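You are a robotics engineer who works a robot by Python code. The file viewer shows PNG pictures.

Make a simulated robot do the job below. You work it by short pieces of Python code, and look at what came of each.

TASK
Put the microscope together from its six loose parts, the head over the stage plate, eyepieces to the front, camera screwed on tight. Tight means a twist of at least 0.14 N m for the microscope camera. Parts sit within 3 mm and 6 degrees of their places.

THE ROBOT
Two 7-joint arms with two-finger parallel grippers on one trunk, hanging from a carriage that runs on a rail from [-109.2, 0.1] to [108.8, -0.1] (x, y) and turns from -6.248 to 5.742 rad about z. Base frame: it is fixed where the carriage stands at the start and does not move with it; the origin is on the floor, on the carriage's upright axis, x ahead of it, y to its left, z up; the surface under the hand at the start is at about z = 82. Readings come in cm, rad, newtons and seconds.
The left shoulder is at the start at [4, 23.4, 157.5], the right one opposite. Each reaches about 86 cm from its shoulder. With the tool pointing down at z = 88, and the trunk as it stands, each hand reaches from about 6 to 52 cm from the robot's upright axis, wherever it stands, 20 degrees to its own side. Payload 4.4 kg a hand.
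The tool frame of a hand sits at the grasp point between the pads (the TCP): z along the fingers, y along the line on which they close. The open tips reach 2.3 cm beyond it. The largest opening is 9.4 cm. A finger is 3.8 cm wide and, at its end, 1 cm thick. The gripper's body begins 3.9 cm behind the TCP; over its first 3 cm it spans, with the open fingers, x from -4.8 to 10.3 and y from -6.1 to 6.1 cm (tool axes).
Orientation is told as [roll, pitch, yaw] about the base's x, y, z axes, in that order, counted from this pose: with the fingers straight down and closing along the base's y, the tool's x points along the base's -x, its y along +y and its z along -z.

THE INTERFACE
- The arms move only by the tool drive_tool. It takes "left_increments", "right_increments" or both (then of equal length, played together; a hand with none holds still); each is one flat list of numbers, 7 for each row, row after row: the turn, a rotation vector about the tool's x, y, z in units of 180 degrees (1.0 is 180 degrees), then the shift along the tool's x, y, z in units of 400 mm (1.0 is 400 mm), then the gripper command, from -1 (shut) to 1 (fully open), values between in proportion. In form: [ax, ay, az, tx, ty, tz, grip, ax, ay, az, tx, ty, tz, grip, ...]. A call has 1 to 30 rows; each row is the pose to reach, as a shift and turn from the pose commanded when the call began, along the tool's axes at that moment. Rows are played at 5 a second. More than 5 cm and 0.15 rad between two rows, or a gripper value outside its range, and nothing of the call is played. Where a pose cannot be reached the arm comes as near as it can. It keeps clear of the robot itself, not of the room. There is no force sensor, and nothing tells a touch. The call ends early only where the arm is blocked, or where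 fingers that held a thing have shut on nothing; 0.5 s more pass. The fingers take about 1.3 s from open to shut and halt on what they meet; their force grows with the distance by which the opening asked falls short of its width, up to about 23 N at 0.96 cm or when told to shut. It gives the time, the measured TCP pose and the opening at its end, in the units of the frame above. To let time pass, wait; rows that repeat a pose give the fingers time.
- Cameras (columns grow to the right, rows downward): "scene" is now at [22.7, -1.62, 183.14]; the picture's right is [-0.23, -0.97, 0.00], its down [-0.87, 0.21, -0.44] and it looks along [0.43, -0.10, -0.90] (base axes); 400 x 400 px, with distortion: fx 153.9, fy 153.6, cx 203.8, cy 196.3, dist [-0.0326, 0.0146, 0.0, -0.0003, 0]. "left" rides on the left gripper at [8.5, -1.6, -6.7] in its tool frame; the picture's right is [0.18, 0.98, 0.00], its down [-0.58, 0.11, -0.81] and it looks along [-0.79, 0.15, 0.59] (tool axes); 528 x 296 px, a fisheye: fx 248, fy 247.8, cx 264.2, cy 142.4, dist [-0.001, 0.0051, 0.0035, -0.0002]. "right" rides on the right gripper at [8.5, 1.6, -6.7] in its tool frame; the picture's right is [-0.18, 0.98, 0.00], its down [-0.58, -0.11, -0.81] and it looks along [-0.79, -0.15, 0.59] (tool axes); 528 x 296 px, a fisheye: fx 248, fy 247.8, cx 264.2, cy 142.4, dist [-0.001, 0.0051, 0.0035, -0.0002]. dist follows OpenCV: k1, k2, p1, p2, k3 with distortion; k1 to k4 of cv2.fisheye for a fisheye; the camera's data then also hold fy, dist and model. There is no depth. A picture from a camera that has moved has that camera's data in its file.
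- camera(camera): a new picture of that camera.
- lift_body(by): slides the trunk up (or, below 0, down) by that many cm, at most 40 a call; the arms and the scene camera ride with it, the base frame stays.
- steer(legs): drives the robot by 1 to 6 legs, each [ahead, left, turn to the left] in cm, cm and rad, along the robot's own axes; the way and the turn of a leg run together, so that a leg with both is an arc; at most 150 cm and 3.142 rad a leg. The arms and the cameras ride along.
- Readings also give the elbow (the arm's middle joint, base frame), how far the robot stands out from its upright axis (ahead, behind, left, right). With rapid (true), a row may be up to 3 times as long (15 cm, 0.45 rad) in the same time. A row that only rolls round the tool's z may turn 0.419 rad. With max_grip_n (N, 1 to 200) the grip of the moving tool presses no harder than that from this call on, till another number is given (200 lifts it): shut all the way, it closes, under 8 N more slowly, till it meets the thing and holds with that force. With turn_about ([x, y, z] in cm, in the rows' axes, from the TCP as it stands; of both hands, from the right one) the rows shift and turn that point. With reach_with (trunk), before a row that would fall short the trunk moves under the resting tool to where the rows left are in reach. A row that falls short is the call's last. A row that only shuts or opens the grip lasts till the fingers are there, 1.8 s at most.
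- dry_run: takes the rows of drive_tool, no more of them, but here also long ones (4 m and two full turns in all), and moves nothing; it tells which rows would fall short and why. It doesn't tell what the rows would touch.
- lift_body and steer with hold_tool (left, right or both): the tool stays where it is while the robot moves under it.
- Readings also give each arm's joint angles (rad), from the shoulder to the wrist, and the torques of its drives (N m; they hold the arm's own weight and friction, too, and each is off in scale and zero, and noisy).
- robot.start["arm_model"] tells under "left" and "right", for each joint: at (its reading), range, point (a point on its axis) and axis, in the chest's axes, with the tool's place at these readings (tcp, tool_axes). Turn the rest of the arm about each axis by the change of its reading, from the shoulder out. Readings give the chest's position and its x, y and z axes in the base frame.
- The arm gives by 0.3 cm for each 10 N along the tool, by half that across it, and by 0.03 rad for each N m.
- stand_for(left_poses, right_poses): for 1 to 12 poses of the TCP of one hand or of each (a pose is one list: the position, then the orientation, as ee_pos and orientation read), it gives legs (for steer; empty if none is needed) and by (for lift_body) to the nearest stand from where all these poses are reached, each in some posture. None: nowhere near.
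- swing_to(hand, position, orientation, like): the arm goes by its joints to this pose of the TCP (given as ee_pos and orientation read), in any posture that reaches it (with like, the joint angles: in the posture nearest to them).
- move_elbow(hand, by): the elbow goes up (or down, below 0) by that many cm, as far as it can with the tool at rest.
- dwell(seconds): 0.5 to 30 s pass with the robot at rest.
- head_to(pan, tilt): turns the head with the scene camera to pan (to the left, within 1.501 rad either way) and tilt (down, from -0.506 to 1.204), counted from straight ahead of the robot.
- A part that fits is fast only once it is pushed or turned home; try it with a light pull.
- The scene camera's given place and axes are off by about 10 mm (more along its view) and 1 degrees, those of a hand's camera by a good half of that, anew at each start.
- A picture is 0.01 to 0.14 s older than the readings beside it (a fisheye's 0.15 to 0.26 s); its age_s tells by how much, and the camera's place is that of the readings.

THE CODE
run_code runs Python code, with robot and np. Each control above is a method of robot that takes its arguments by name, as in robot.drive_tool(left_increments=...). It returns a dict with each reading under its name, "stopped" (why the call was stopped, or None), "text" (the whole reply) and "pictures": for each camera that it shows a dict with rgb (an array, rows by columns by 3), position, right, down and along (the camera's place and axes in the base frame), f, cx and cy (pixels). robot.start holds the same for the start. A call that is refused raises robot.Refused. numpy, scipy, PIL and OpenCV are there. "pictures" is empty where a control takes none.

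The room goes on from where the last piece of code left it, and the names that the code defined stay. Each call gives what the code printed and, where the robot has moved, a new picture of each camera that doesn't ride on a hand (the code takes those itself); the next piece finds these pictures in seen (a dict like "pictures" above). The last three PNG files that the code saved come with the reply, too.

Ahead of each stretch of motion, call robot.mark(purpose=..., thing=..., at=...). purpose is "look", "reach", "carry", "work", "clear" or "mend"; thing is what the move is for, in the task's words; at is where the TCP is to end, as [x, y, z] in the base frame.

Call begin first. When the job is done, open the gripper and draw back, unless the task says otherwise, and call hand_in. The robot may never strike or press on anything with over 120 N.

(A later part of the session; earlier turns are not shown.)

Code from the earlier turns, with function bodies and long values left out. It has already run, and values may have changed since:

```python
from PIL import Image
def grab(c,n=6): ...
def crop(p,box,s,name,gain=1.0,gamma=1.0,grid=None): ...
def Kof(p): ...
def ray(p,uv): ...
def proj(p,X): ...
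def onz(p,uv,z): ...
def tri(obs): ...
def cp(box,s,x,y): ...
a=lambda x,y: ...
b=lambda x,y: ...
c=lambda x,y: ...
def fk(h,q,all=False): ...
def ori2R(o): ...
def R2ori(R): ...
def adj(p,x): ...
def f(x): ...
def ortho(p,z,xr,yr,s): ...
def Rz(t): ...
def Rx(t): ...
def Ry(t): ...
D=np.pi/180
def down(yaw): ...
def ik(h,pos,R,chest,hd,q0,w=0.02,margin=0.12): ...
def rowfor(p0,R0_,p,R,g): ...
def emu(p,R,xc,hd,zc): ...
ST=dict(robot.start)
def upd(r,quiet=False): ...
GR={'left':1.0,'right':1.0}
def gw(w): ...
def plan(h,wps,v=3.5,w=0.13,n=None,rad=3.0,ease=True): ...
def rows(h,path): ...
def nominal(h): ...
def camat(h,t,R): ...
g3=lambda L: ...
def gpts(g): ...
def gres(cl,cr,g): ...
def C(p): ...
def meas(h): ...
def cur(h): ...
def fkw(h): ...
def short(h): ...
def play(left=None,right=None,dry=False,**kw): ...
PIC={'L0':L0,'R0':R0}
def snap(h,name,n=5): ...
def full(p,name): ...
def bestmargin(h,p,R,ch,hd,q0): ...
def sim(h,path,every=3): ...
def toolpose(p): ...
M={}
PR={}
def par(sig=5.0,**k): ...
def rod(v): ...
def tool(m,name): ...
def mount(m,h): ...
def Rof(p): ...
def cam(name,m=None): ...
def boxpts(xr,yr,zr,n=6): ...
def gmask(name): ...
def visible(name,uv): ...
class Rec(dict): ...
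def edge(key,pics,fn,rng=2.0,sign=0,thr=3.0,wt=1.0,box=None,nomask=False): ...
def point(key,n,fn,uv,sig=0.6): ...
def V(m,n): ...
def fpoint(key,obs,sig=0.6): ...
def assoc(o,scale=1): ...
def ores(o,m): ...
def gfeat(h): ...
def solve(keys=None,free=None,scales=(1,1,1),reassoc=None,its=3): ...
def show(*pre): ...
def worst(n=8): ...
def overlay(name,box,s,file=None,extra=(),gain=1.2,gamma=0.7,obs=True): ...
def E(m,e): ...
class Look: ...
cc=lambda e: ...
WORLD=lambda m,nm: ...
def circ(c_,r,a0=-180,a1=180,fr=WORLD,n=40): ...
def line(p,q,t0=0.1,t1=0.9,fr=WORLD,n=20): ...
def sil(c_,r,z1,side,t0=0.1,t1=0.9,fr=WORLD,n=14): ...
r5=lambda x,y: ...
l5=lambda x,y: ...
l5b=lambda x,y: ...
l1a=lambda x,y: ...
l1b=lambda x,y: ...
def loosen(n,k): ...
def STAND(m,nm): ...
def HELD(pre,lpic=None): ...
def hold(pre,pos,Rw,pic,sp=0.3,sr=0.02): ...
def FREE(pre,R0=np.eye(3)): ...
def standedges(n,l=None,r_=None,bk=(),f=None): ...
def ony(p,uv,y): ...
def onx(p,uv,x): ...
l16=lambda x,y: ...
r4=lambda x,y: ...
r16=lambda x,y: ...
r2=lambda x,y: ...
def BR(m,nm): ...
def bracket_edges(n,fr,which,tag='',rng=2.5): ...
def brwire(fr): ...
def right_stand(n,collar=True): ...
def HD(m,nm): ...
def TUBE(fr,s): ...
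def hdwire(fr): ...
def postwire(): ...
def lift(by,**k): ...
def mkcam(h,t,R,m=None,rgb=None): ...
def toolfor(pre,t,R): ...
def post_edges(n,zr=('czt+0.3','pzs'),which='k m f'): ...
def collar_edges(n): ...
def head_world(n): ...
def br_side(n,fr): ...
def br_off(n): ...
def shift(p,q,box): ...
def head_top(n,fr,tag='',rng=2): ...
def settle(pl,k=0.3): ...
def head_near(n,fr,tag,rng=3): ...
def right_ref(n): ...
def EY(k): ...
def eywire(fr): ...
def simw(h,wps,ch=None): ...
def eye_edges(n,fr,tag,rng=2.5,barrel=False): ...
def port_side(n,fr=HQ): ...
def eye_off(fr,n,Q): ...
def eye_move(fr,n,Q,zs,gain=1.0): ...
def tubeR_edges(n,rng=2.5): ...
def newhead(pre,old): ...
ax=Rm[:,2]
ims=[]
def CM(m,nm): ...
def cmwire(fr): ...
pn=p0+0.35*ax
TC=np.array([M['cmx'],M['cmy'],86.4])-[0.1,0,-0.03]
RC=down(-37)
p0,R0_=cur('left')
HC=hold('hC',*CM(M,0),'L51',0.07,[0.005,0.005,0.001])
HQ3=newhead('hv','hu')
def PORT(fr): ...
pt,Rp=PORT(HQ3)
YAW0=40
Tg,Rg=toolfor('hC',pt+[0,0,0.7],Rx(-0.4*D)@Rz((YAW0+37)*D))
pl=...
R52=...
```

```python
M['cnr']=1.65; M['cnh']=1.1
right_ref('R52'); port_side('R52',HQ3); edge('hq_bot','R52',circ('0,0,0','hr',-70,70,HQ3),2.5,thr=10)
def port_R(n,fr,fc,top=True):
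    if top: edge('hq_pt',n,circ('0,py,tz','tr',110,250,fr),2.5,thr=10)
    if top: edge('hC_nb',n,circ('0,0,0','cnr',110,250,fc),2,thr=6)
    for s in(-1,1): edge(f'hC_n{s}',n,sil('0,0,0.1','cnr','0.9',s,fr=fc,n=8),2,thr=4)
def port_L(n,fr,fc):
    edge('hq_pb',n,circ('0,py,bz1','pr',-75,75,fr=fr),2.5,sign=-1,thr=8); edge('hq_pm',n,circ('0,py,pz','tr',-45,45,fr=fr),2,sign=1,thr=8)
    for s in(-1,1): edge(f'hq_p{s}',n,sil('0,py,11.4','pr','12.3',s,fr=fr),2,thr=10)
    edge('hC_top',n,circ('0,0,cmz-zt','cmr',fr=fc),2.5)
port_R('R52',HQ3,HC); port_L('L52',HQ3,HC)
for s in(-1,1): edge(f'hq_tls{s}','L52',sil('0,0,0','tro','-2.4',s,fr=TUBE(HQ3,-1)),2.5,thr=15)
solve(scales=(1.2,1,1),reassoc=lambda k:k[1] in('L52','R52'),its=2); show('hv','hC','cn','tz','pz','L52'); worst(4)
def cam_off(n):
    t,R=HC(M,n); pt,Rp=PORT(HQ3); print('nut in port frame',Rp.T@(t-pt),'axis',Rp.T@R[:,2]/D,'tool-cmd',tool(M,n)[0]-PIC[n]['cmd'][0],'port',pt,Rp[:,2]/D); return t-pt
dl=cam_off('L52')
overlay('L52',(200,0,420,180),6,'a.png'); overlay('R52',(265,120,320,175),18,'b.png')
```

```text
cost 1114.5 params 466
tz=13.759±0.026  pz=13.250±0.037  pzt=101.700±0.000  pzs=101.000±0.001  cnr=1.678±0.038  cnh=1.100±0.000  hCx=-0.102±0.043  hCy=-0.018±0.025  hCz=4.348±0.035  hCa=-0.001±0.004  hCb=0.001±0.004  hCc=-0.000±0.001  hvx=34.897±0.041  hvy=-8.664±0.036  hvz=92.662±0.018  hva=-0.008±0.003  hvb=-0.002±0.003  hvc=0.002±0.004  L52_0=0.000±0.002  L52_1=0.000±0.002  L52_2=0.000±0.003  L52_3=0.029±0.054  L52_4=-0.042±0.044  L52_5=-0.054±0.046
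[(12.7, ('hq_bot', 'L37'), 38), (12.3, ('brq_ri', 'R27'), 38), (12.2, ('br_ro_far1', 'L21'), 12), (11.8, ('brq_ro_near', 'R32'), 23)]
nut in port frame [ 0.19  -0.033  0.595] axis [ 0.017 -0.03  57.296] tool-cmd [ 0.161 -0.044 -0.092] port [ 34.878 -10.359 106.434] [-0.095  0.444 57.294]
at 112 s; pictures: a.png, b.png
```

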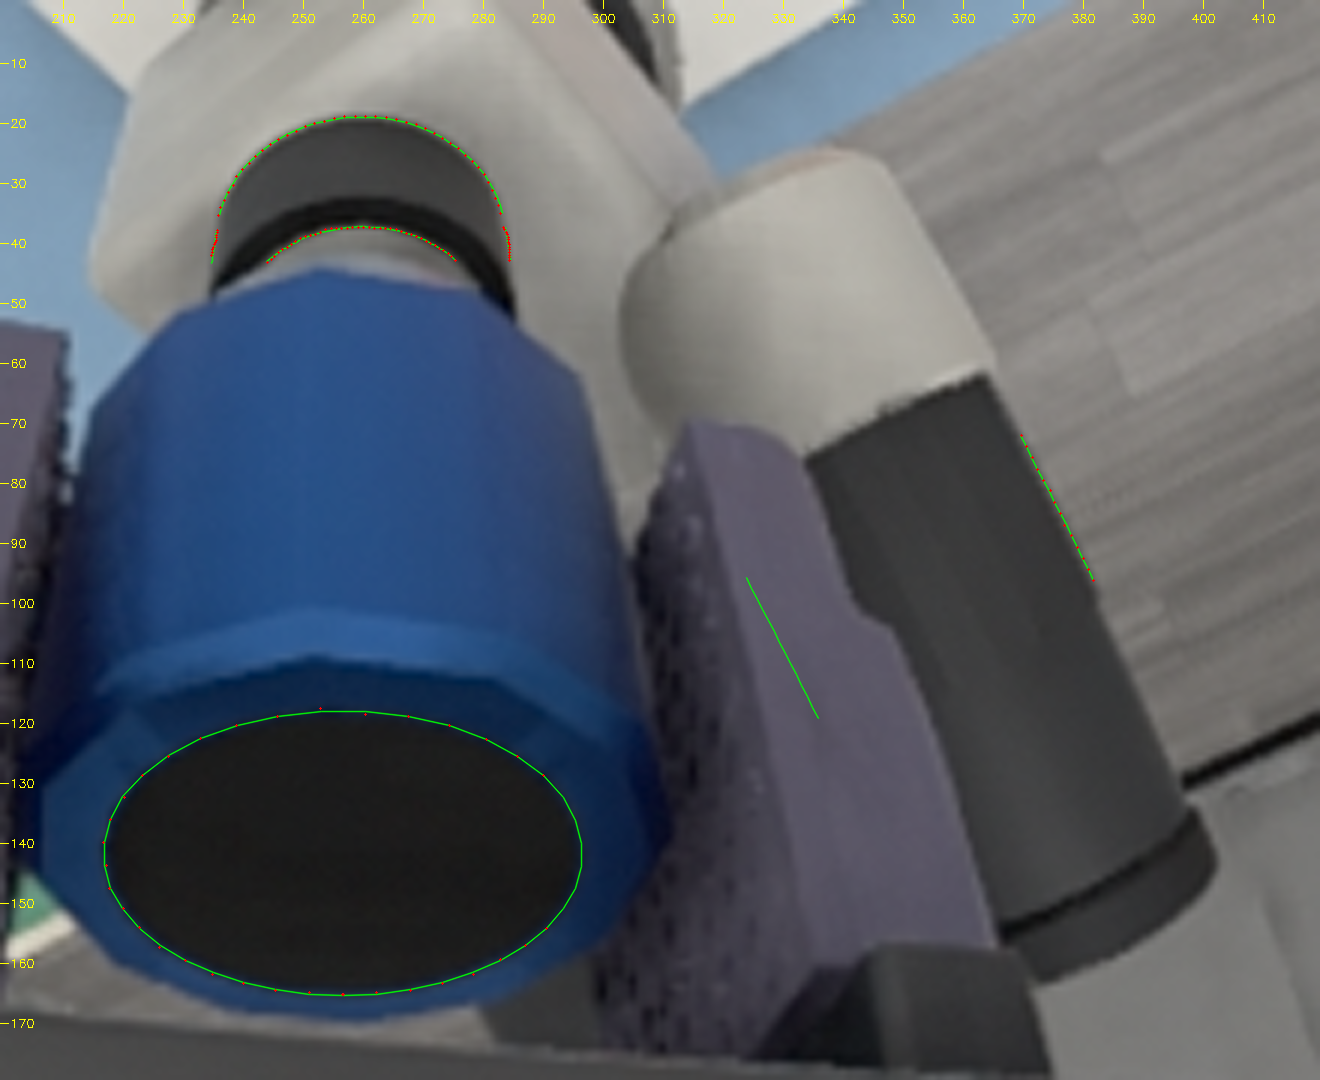

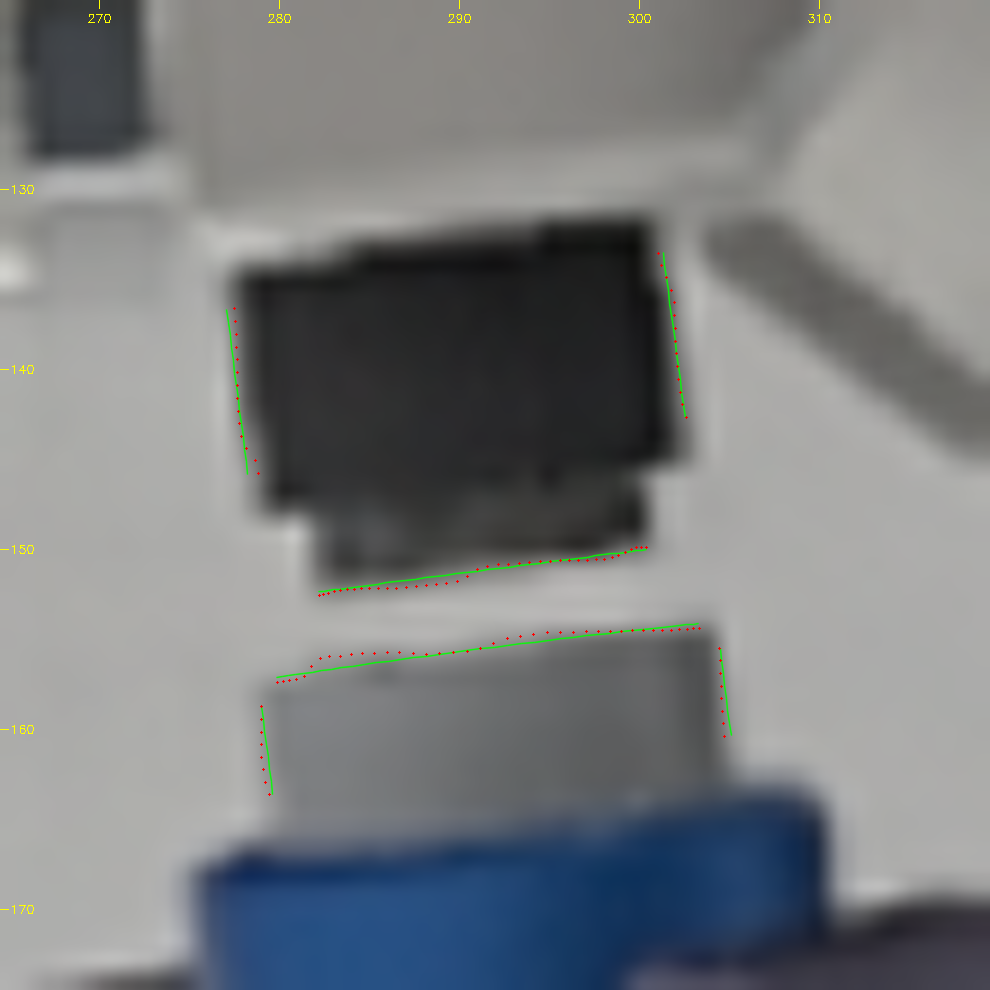

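```python
p0,R0_=cur('left'); d=np.array([-dl[0],-dl[1],0])*0.9
r=play(left=[(p0+d+[0,0,z],R0_,-1.0) for z in(-0.15,-0.45,-0.7,-0.85,-0.9)])
L53=snap('left','L53'); R53=snap('right','R53'); loosen('L53',2); loosen('R53',3)
def fitcam(k):
    n='R%d'%k; right_ref(n); port_side(n,HQ3); port_R(n,HQ3,HC,False)
    edge('hC_bb',n,circ('0,0,cnh','cbr',-50,40,HC),2.5,thr=10)
    n='L%d'%k; edge('hq_pb',n,circ('0,py,bz1','pr',-60,60,fr=HQ3),2.5,sign=-1,thr=8); edge('hC_top',n,circ('0,0,cmz-zt','cmr',fr=HC),2.5)
    solve(scales=(1.2,1),reassoc=lambda q:q[1] in('L%d'%k,'R%d'%k),its=2); return cam_off('L%d'%k)
M['cbr']=2.38; PR['cbr']=(2.38,0.01); edge('hC_bb','R52',circ('0,0,cnh','cbr',-50,40,HC),2.5,thr=10)
dl=fitcam(53)
Image.fromarray(np.hstack([overlay('L53',(210,10,310,110),9,obs=False),overlay('R53',(265,125,315,175),18,obs=False)])).save('b.png')
```

```text
MSG ["left joints allow a turn about the tool's z of: [6.283, 0.0]"]
left t 112.8 pos [ 34.83 -10.37 110.66] ori(deg) [-0.344  0.401 39.992] w 4.7 | meas-cmd [ 0.173 -0.027  0.09 ] [-0.133 -0.106  0.039] 
   q [-0.564, -0.12, -0.681, 2.128, -0.429, -1.709, 2.0] tau [-3.43, -4.91, -3.42, 3.22, 0.25, 0.34, 0.38] elbow [27.25, 21.34, 124.92] chest [24.52, -0.11, 157.53]
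cost 1137.3 params 480
nut in port frame [-0.019  0.007 -0.14 ] axis [-0.077  0.178 57.295] tool-cmd [ 0.117 -0.024  0.087] port [ 34.884 -10.356 106.437] [-0.078  0.454 57.294]
at 113 s; pictures: scene, b.png
```

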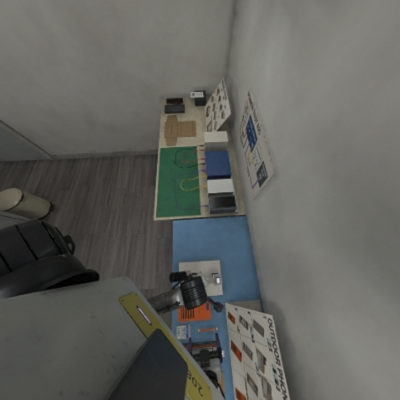

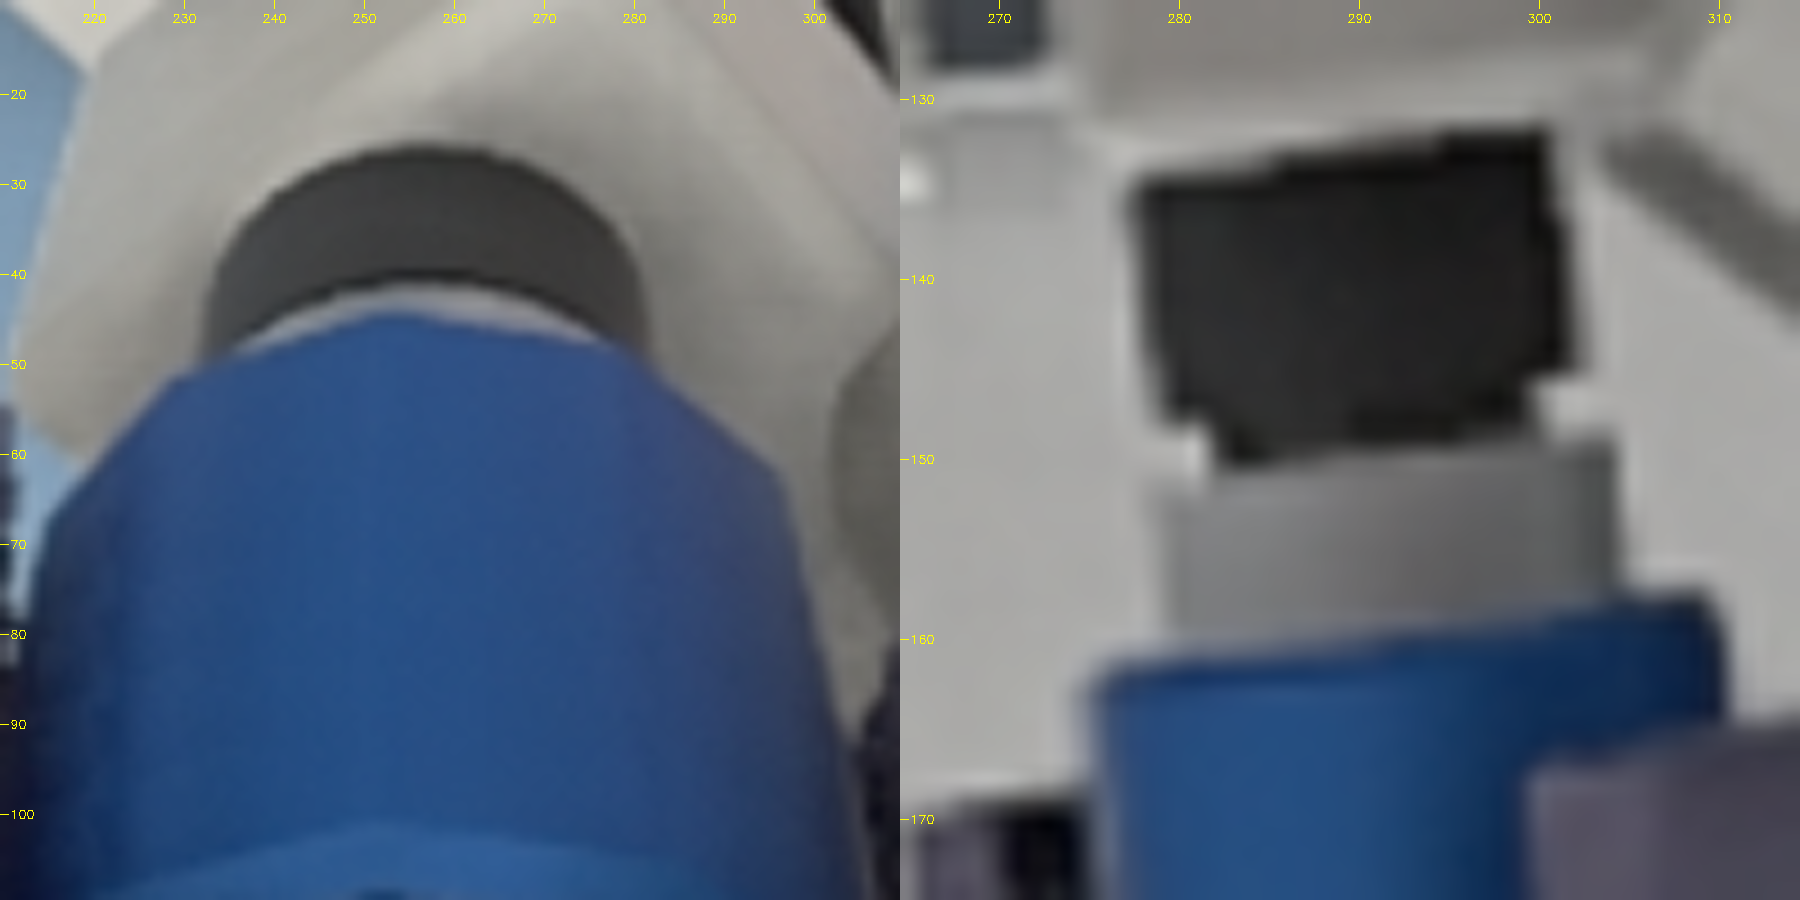

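```python
ECC=np.array([M['hCx'],M['hCy'],0]); TURN=0; LOG=[]
def turn(deg,dz=0.0,g=None,step=16,dxy=(0,0),**kw):
    global TURN
    p0,R0_=cur('left'); A=p0+R0_@ECC; n=max(2,int(np.ceil(abs(deg)/step+1)))
    wt=np.ones(n); 
    if n>2: wt[0]=wt[-1]=0.5
    u=np.cumsum(wt)/wt.sum(); g=GR['left'] if g is None else g
    pl=[]
    for k in u:
        R=R0_@Rz(deg*D*k); pl.append((A-R@ECC+np.array([dxy[0],dxy[1],dz])*k,R,g))
    r=play(left=pl,**kw)
    if g<-0.9: TURN+=deg
    return r
def gap(p):
    """rows of the port's foot and of the blue body's lower edge in the right picture"""
    a_=p['rgb']; col=a_[:,285:293].mean(1); bl=col[:,2]-col[:,0]; br=col.mean(1)
    def cross(v,r0,r1):
        lo,hi=v[r0],v[r1]; return r0+np.sum(np.clip((v[r0:r1+1]-hi)/(lo-hi),0,1))-0.5
    return round(cross(br,129,137),2),round(cross(bl,152,166),2)
print(gap(R53))
robot.mark(purpose='work',thing='microscope camera',at=[34.8,-10.4,110.2])
try: r=turn(120,-0.2,max_grip_n=9)
except robot.Refused as e: print('refused',e); r=turn(120,-0.2,step=8,max_grip_n=9)
L54=snap('left','L54'); R54=snap('right','R54'); print(gap(R54))
def view(k): Image.fromarray(np.hstack([overlay('L%d'%k,(170,0,350,180),5,obs=False),overlay('R%d'%k,(265,125,315,175),18,obs=False)])).save('b.png')
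view(54)
```

```text
(np.float64(132.83), np.float64(160.72))
MSG ["left joints allow a turn about the tool's z of: [5.061, -2.094]"]
left t 115.0 pos [ 34.83 -10.16 110.6 ] ori(deg) [ -0.344  -0.172 -79.985] w 4.72 | meas-cmd [0.081 0.016 0.231] [0.159 0.116 0.058] 
   q [-0.042, 0.276, -1.199, 2.128, 0.063, -1.847, 0.648] tau [2.51, -0.28, 1.01, 2.42, 0.11, 0.18, 0.25] elbow [49.41, 18.6, 120.82] chest [24.39, -0.05, 157.62]
(np.float64(132.6), np.float64(159.03))
at 115 s; pictures: scene, b.png
```

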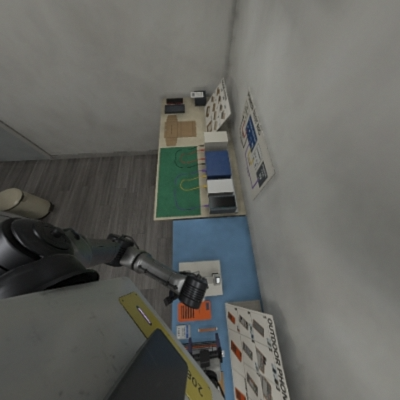

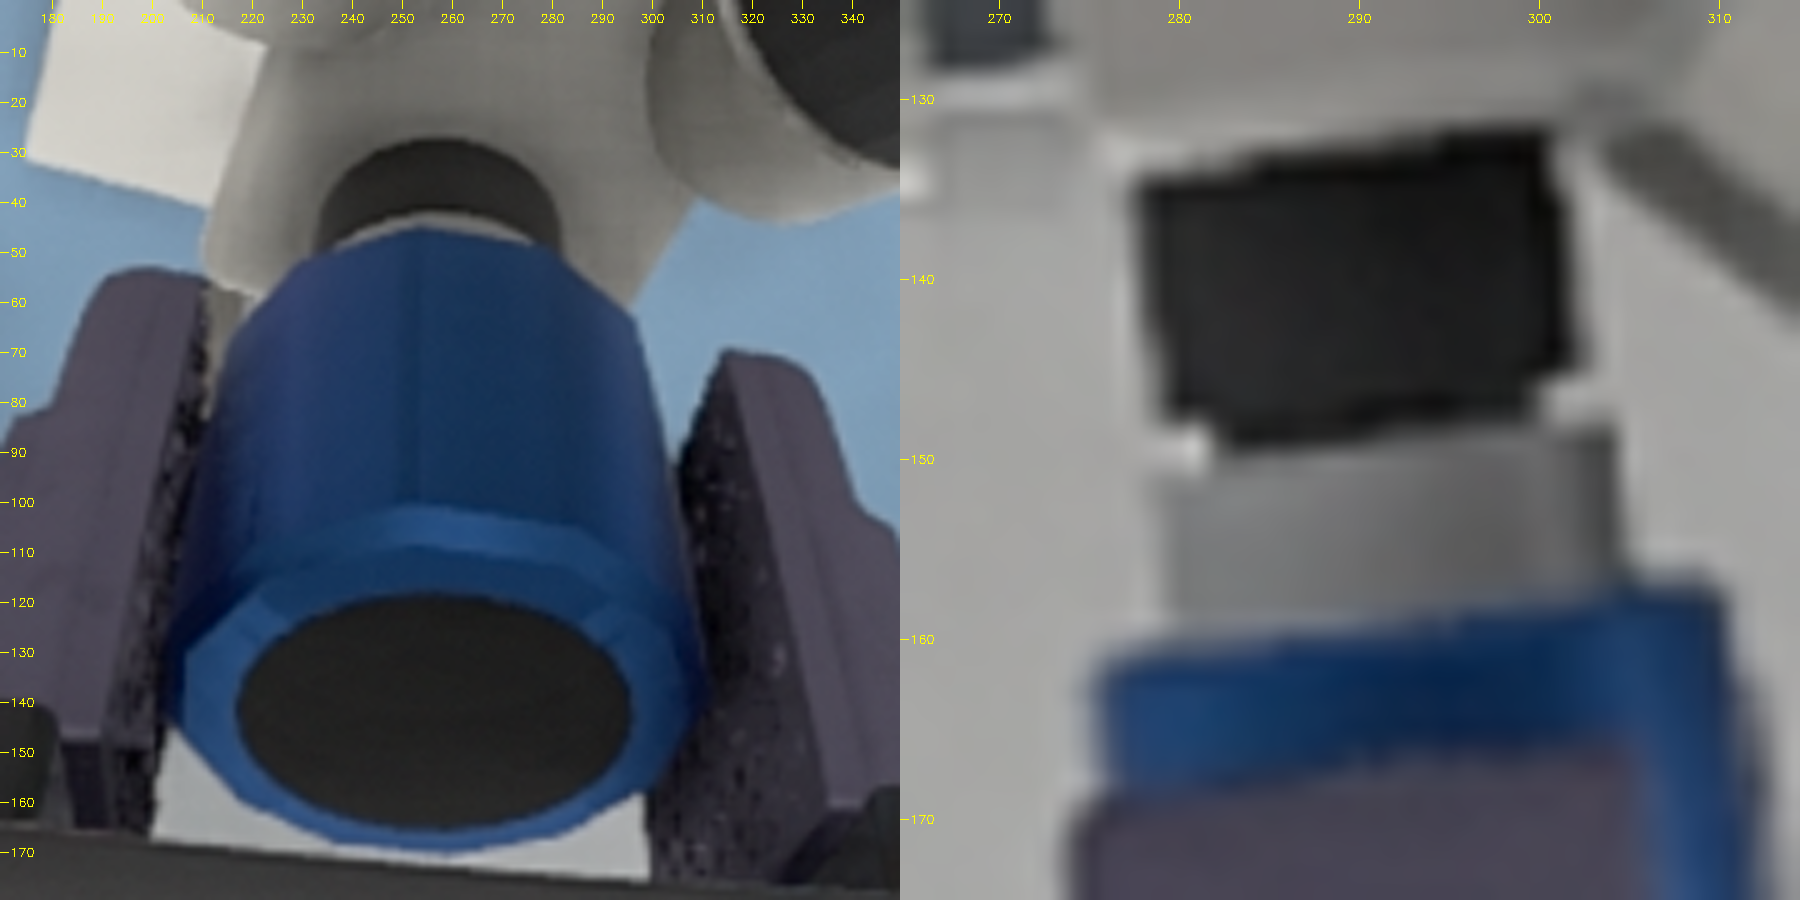

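```python
r=turn(150,-0.1,step=18)
L55=snap('left','L55'); R55=snap('right','R55'); print(gap(R55),TURN); view(55)
```

```text
MSG ["left joints allow a turn about the tool's z of: [2.443, -4.712]"]
left t 117.4 pos [ 34.85 -10.36 110.54] ori(deg) [  0.516   0.172 130.119] w 4.72 | meas-cmd [0.041 0.021 0.27 ] [-0.075  0.092  0.162] 
   q [0.696, 0.276, -1.936, 2.122, 0.546, -1.59, -1.199] tau [9.77, -1.72, 4.83, 0.9, -0.03, 0.35, 0.27] elbow [65.54, 1.83, 128.29] chest [24.4, -0.03, 157.57]
(np.float64(132.58), np.float64(158.68)) 270
at 117 s; pictures: scene, b.png
```

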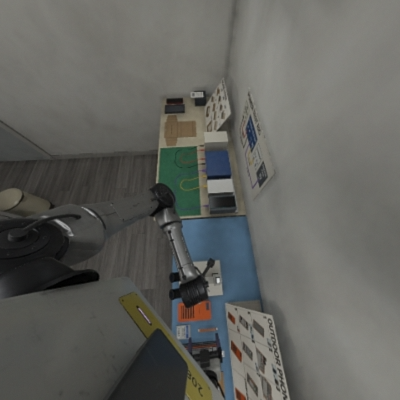

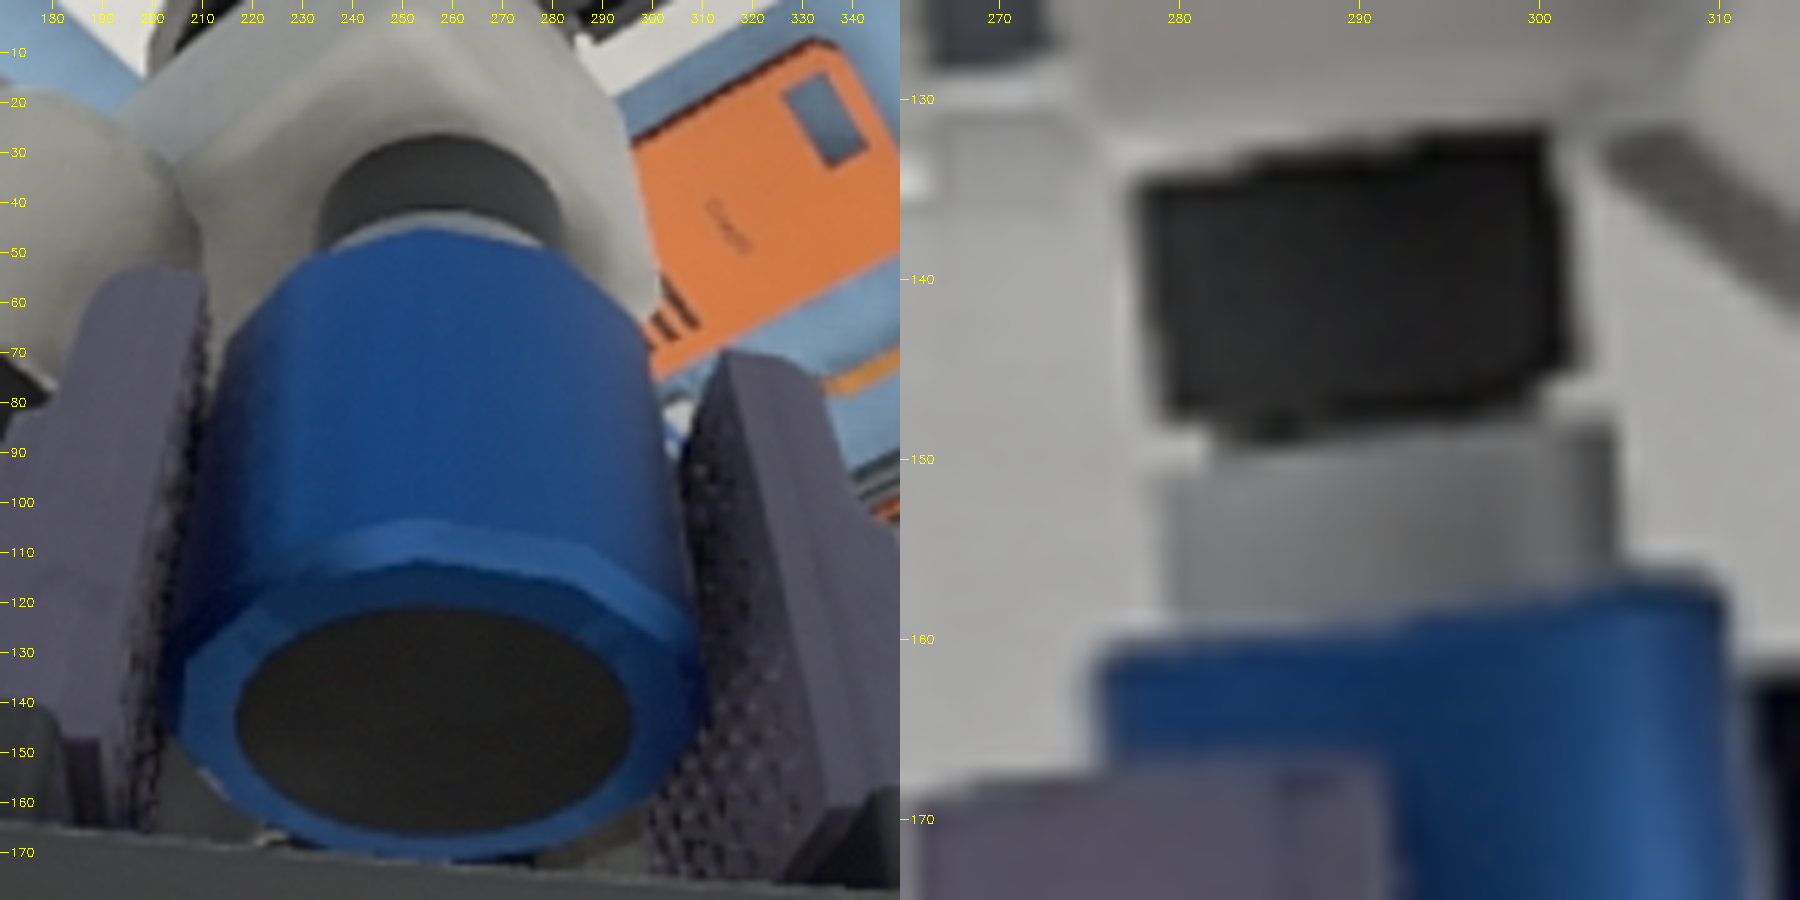

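```python
r=turn(90,0.03,step=20)
L56=snap('left','L56'); R56=snap('right','R56'); print(gap(R56),TURN); view(56)
def gap2(p):
    """height of the bright slit between shoulder and nut, both sides, and rows of the nut's lower edge"""
    a_=p['rgb'].mean(2); o=[]
    for c0,c1 in((284,290),(291,298)):
        v=a_[:,c0:c1].mean(1); r0,r1=144,153; o.append(r0+np.sum(np.clip((v[r0:r1+1]-v[r1])/(v[r0]-v[r1]),-0.3,1.3))-0.5)
        r0,r1=129,137; o[-1]-=r0+np.sum(np.clip((v[r0:r1+1]-v[r1])/(v[r0]-v[r1]),-0.3,1.3))-0.5
    return np.round(o,2)
for k in range(53,57): print(k,gap2(PIC['R%d'%k]))
```

```text
MSG ["left joints allow a turn about the tool's z of: [0.873, -6.283]"]
left t 119.0 pos [ 34.75 -10.36 110.39] ori(deg) [-0.344  0.057 39.992] w 4.72 | meas-cmd [ 0.093 -0.017  0.09 ] [ 0.088 -0.37   0.038] 
   q [1.087, 0.019, -2.334, 2.119, 0.716, -1.285, -2.342] tau [11.67, -2.14, 5.28, 0.99, 0.25, 0.09, 0.35] elbow [65.35, -11.38, 138.33] chest [24.43, 0.0, 157.56]
(np.float64(132.68), np.float64(159.32)) 360
53 [16.61 17.39]
54 [16.72 16.78]
55 [16.21 16.45]
56 [15.81 16.1 ]
at 119 s; pictures: scene, b.png
```

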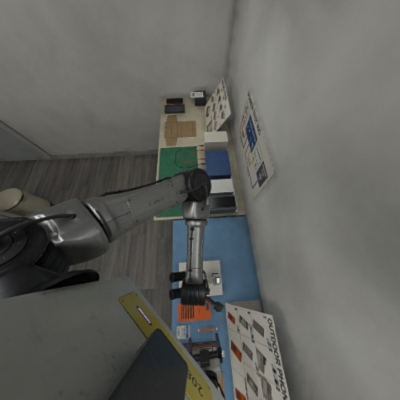

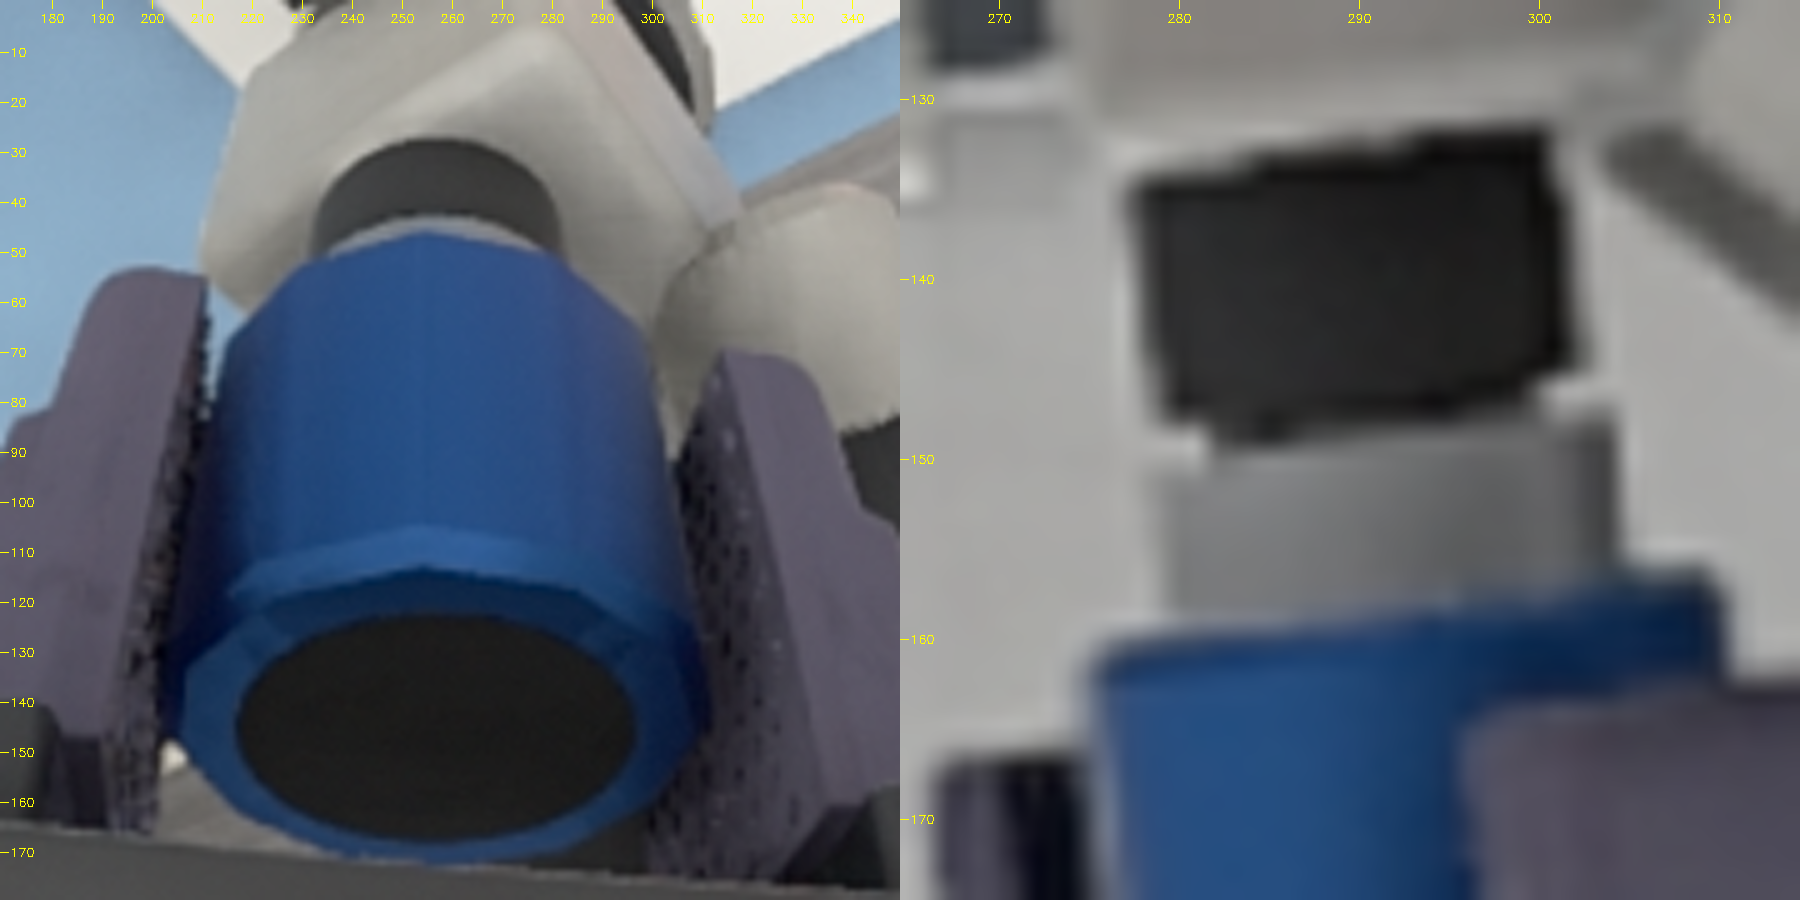

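```python
def regrip(back=330,dz=0.0):
    p0,R0_=cur('left')
    r=play(left=[(p0,R0_,gw(6.2))])
    Ra=snap('right','Rtmp'); print('released',gap2(Ra))
    r=turn(-back,dz,step=23)
    if r['stopped']: return False
    p0,R0_=cur('left'); r=play(left=[(p0,R0_,-1.0)])
    return not r['stopped']
if regrip(330,0.05):
    L57=snap('left','L57'); R57=snap('right','R57'); print(gap2(R57))
    r=turn(120,-0.06,step=18)
    L58=snap('left','L58'); R58=snap('right','R58'); print(gap2(R58),TURN); view(58)
```

```text
MSG ["left joints allow a turn about the tool's z of: [0.873, -6.283]"]
left t 119.8 pos [ 34.73 -10.38 110.36] ori(deg) [-0.286  0.344 39.878] w 6.19 | meas-cmd [ 0.073 -0.037  0.06 ] [-0.053 -0.113 -0.077] 
   q [1.086, 0.019, -2.335, 2.115, 0.716, -1.279, -2.346] tau [11.92, -2.88, 5.51, 1.37, 0.2, 0.26, 0.27] elbow [65.51, -11.27, 138.13] chest [24.43, -0.01, 157.56]
released [15.89 16.11]
MSG ["left joints allow a turn about the tool's z of: [6.283, -0.524]"]
left t 123.4 pos [ 34.66 -10.22 110.45] ori(deg) [-0.115  0.    10.371] w 6.19 | meas-cmd [0.019 0.069 0.1  ] [ 0.276 -0.212  0.415] 
   q [-0.452, 0.007, -0.792, 2.121, -0.319, -1.775, 1.667] tau [-1.31, -4.32, -2.66, 3.52, 0.18, 0.11, 0.25] elbow [32.73, 22.09, 122.9] chest [24.43, 0.0, 157.55]
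MSG ["left joints allow a turn about the tool's z of: [6.283, -0.524]"]
left t 124.7 pos [ 34.73 -10.37 110.29] ori(deg) [-0.172 -0.115  9.798] w 4.81 | meas-cmd [ 0.089 -0.081 -0.06 ] [ 0.238 -0.336 -0.158] 
   q [-0.449, 0.007, -0.796, 2.119, -0.318, -1.775, 1.662] tau [-2.03, -4.18, -2.23, 3.2, 0.21, 0.0, 0.23] elbow [32.99, 22.06, 122.79] chest [24.43, 0.0, 157.55]
[16.11 16.26]
MSG ["left joints allow a turn about the tool's z of: [4.538, -2.618]"]
left t 126.7 pos [ 34.88 -10.15 110.38] ori(deg) [   0.172   -0.229 -110.294] w 4.8 | meas-cmd [0.076 0.039 0.091] [ 0.113 -0.276 -0.249] 
   q [0.115, 0.321, -1.361, 2.121, 0.18, -1.824, 0.302] tau [3.11, -0.44, 0.65, 2.48, 0.52, 0.05, 0.31] elbow [53.99, 15.86, 121.14] chest [24.43, -0.01, 157.58]
[15.68 16.01] 480
at 127 s; pictures: scene, b.png
```

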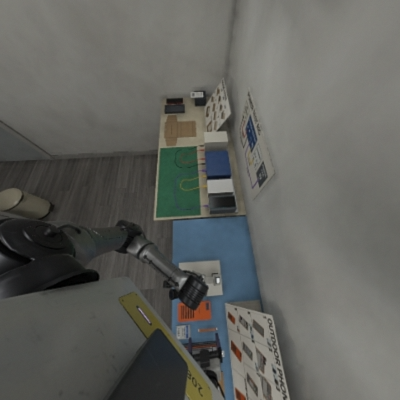

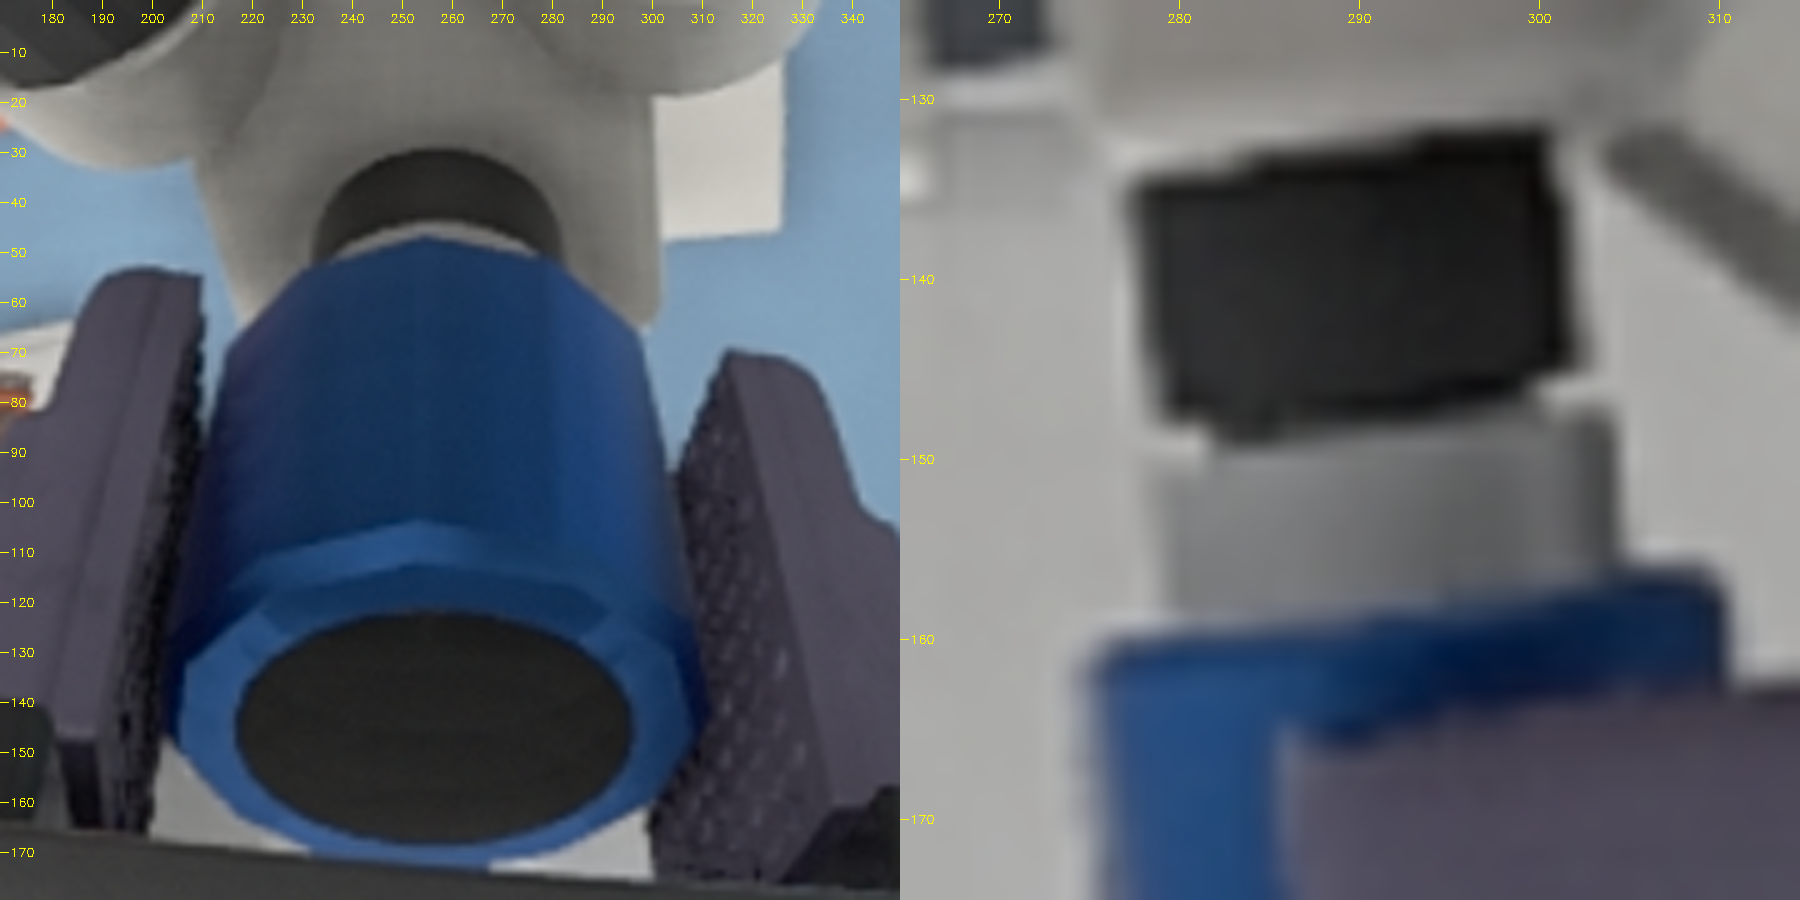

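```python
import inspect
robot.mark(purpose='work',thing='microscope camera',at=[34.88,-10.15,110.35])
k=59
for d in (105,105):
    r=turn(d,-0.026,step=18)
    print(TURN,r['stopped'],r['left_joint torques'],r['left_width'],r['left_orientation'])
    import time; time.sleep(0.3)
    snap('left','L%d'%k); Rk=snap('right','R%d'%k); print(gap2(Rk),shift(PICS['R52'] if 'PICS' in globals() else R52,Rk,(275,110,340,150)) if False else '')
    view(k); k+=1
    if r['stopped'] or abs(r['left_joint torques'][6]-0.3)>0.15: break
```

```text
MSG ["left joints allow a turn about the tool's z of: [2.793, -4.538]"]
left t 128.5 pos [ 34.92 -10.33 110.35] ori(deg) [  0.344   0.057 144.786] w 4.8 | meas-cmd [0.089 0.033 0.086] [ 0.074 -0.043 -0.169] 
   q [0.639, 0.295, -1.881, 2.119, 0.515, -1.621, -1.0] tau [8.52, -1.4, 4.17, 1.68, 0.21, 0.19, 0.28] elbow [64.63, 3.59, 127.29] chest [24.44, 0.0, 157.54]
585 None [8.52, -1.4, 4.17, 1.68, 0.21, 0.19, 0.28] 4.8 [0.006, 0.001, 2.527]
[15.31 15.88] 
MSG ["left joints allow a turn about the tool's z of: [0.873, -6.283]"]
left t 130.3 pos [ 34.73 -10.33 110.23] ori(deg) [-0.344  0.115 39.649] w 4.8 | meas-cmd [ 0.073  0.013 -0.008] [ 0.05  -0.326 -0.306] 
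   q [1.086, 0.017, -2.337, 2.115, 0.716, -1.281, -2.347] tau [11.93, -2.28, 4.73, 1.12, 0.3, 0.16, 0.23] elbow [65.12, -11.19, 138.22] chest [24.43, -0.01, 157.55]
690 None [11.93, -2.28, 4.73, 1.12, 0.3, 0.16, 0.23] 4.8 [-0.006, 0.002, 0.692]
[15.45 15.56]
at 130 s; pictures: scene, b.png
```

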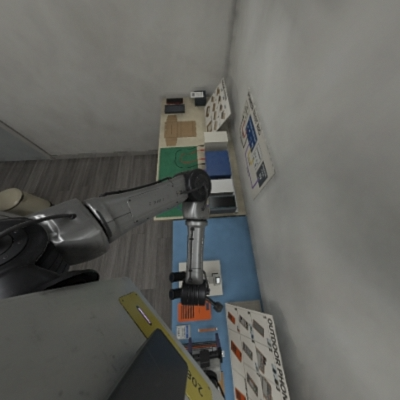

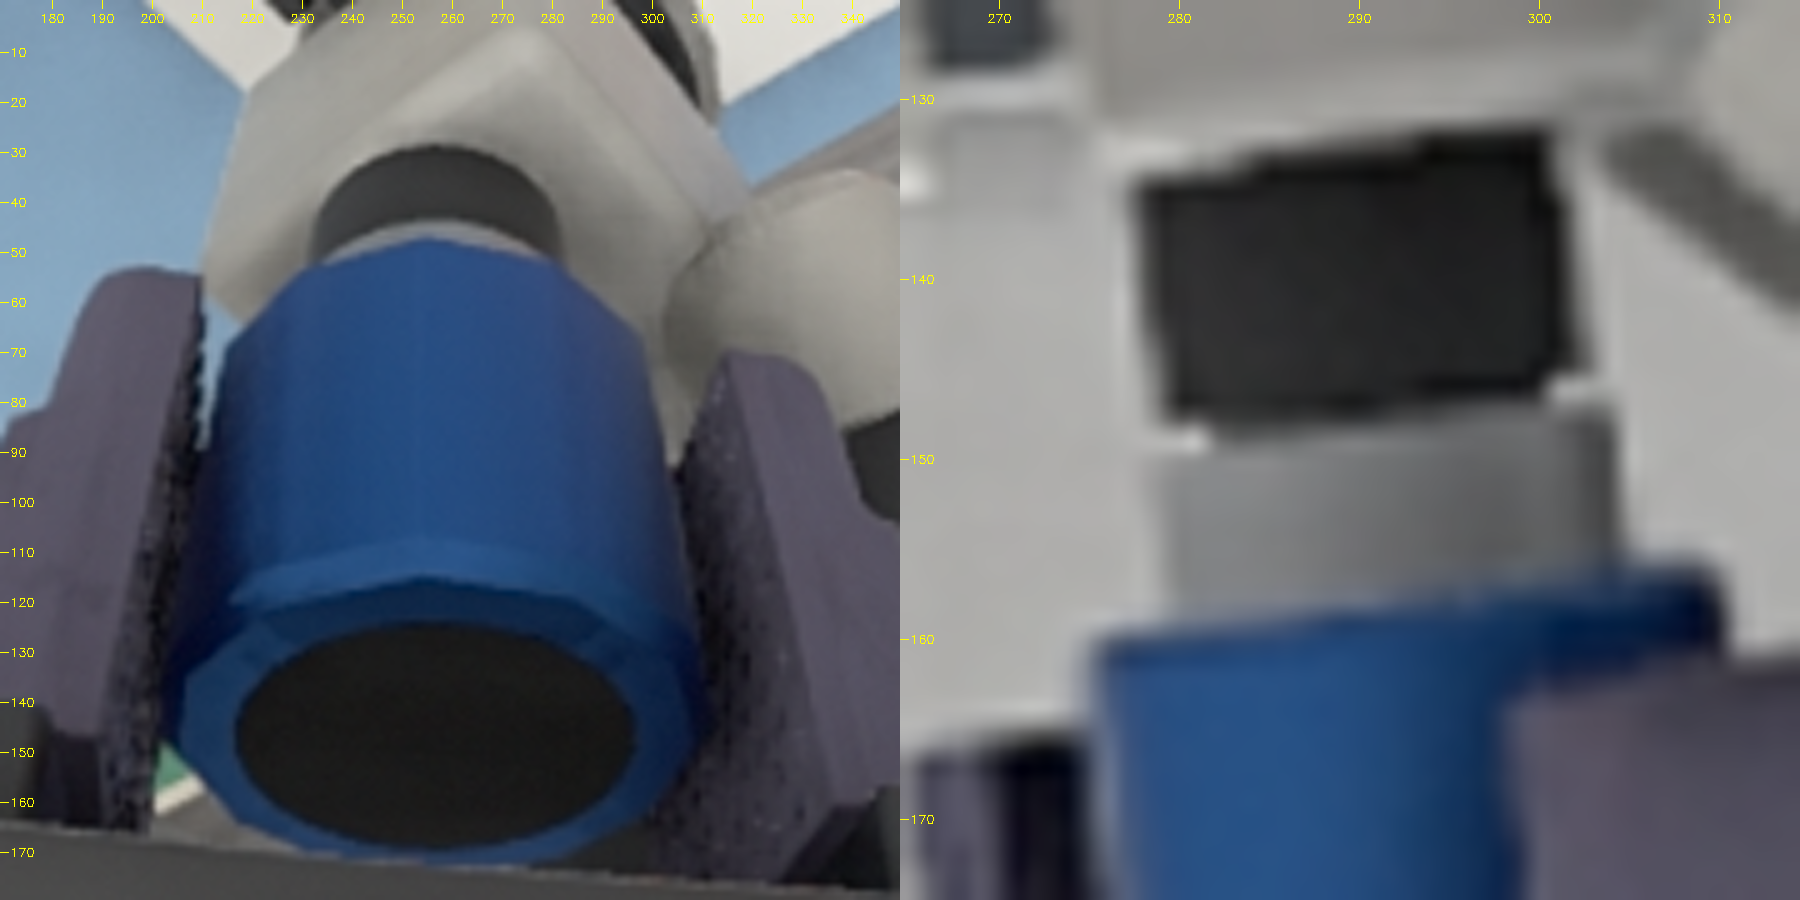

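```python
ok=regrip(330,0.0)
print(ok, ST['left_joint torques'], ST['left_width'])
time.sleep(0.3)
snap('left','L61'); Rk=snap('right','R61'); print(gap2(Rk)); view(61)
```

```text
MSG ["left joints allow a turn about the tool's z of: [0.873, -6.283]"]
left t 131.0 pos [ 34.64 -10.28 110.16] ori(deg) [-0.115  0.458 39.821] w 6.17 | meas-cmd [-0.017  0.063 -0.078] [ 0.006  0.085 -0.135] 
   q [1.084, 0.023, -2.335, 2.114, 0.712, -1.272, -2.349] tau [11.35, -1.46, 5.85, 1.43, 0.32, 0.2, 0.36] elbow [65.1, -11.03, 137.98] chest [24.43, 0.0, 157.55]
released [15.23 15.51]
MSG ["left joints allow a turn about the tool's z of: [6.283, -0.524]"]
left t 134.7 pos [ 34.75 -10.2  110.05] ori(deg) [-0.401  0.057  9.969] w 6.17 | meas-cmd [ 0.109  0.089 -0.188] [-0.017 -0.206  0.015] 
   q [-0.445, 0.016, -0.799, 2.112, -0.307, -1.763, 1.674] tau [-1.43, -4.61, -1.96, 3.54, 0.17, -0.06, 0.4] elbow [33.55, 22.11, 122.58] chest [24.43, 0.01, 157.6]
MSG ["left joints allow a turn about the tool's z of: [6.283, -0.524]"]
left t 136.0 pos [ 34.64 -10.36 110.34] ori(deg) [-0.458  0.115 10.256] w 4.76 | meas-cmd [-0.001 -0.071  0.102] [-0.083 -0.16   0.301] 
   q [-0.445, 0.012, -0.798, 2.114, -0.309, -1.768, 1.676] tau [-2.16, -4.65, -2.04, 3.82, 0.25, 0.11, 0.29] elbow [33.19, 22.07, 122.74] chest [24.43, 0.0, 157.6]
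True [-2.16, -4.65, -2.04, 3.82, 0.25, 0.11, 0.29] 4.76
[15.34 15.45]
at 136 s; pictures: scene, b.png
```

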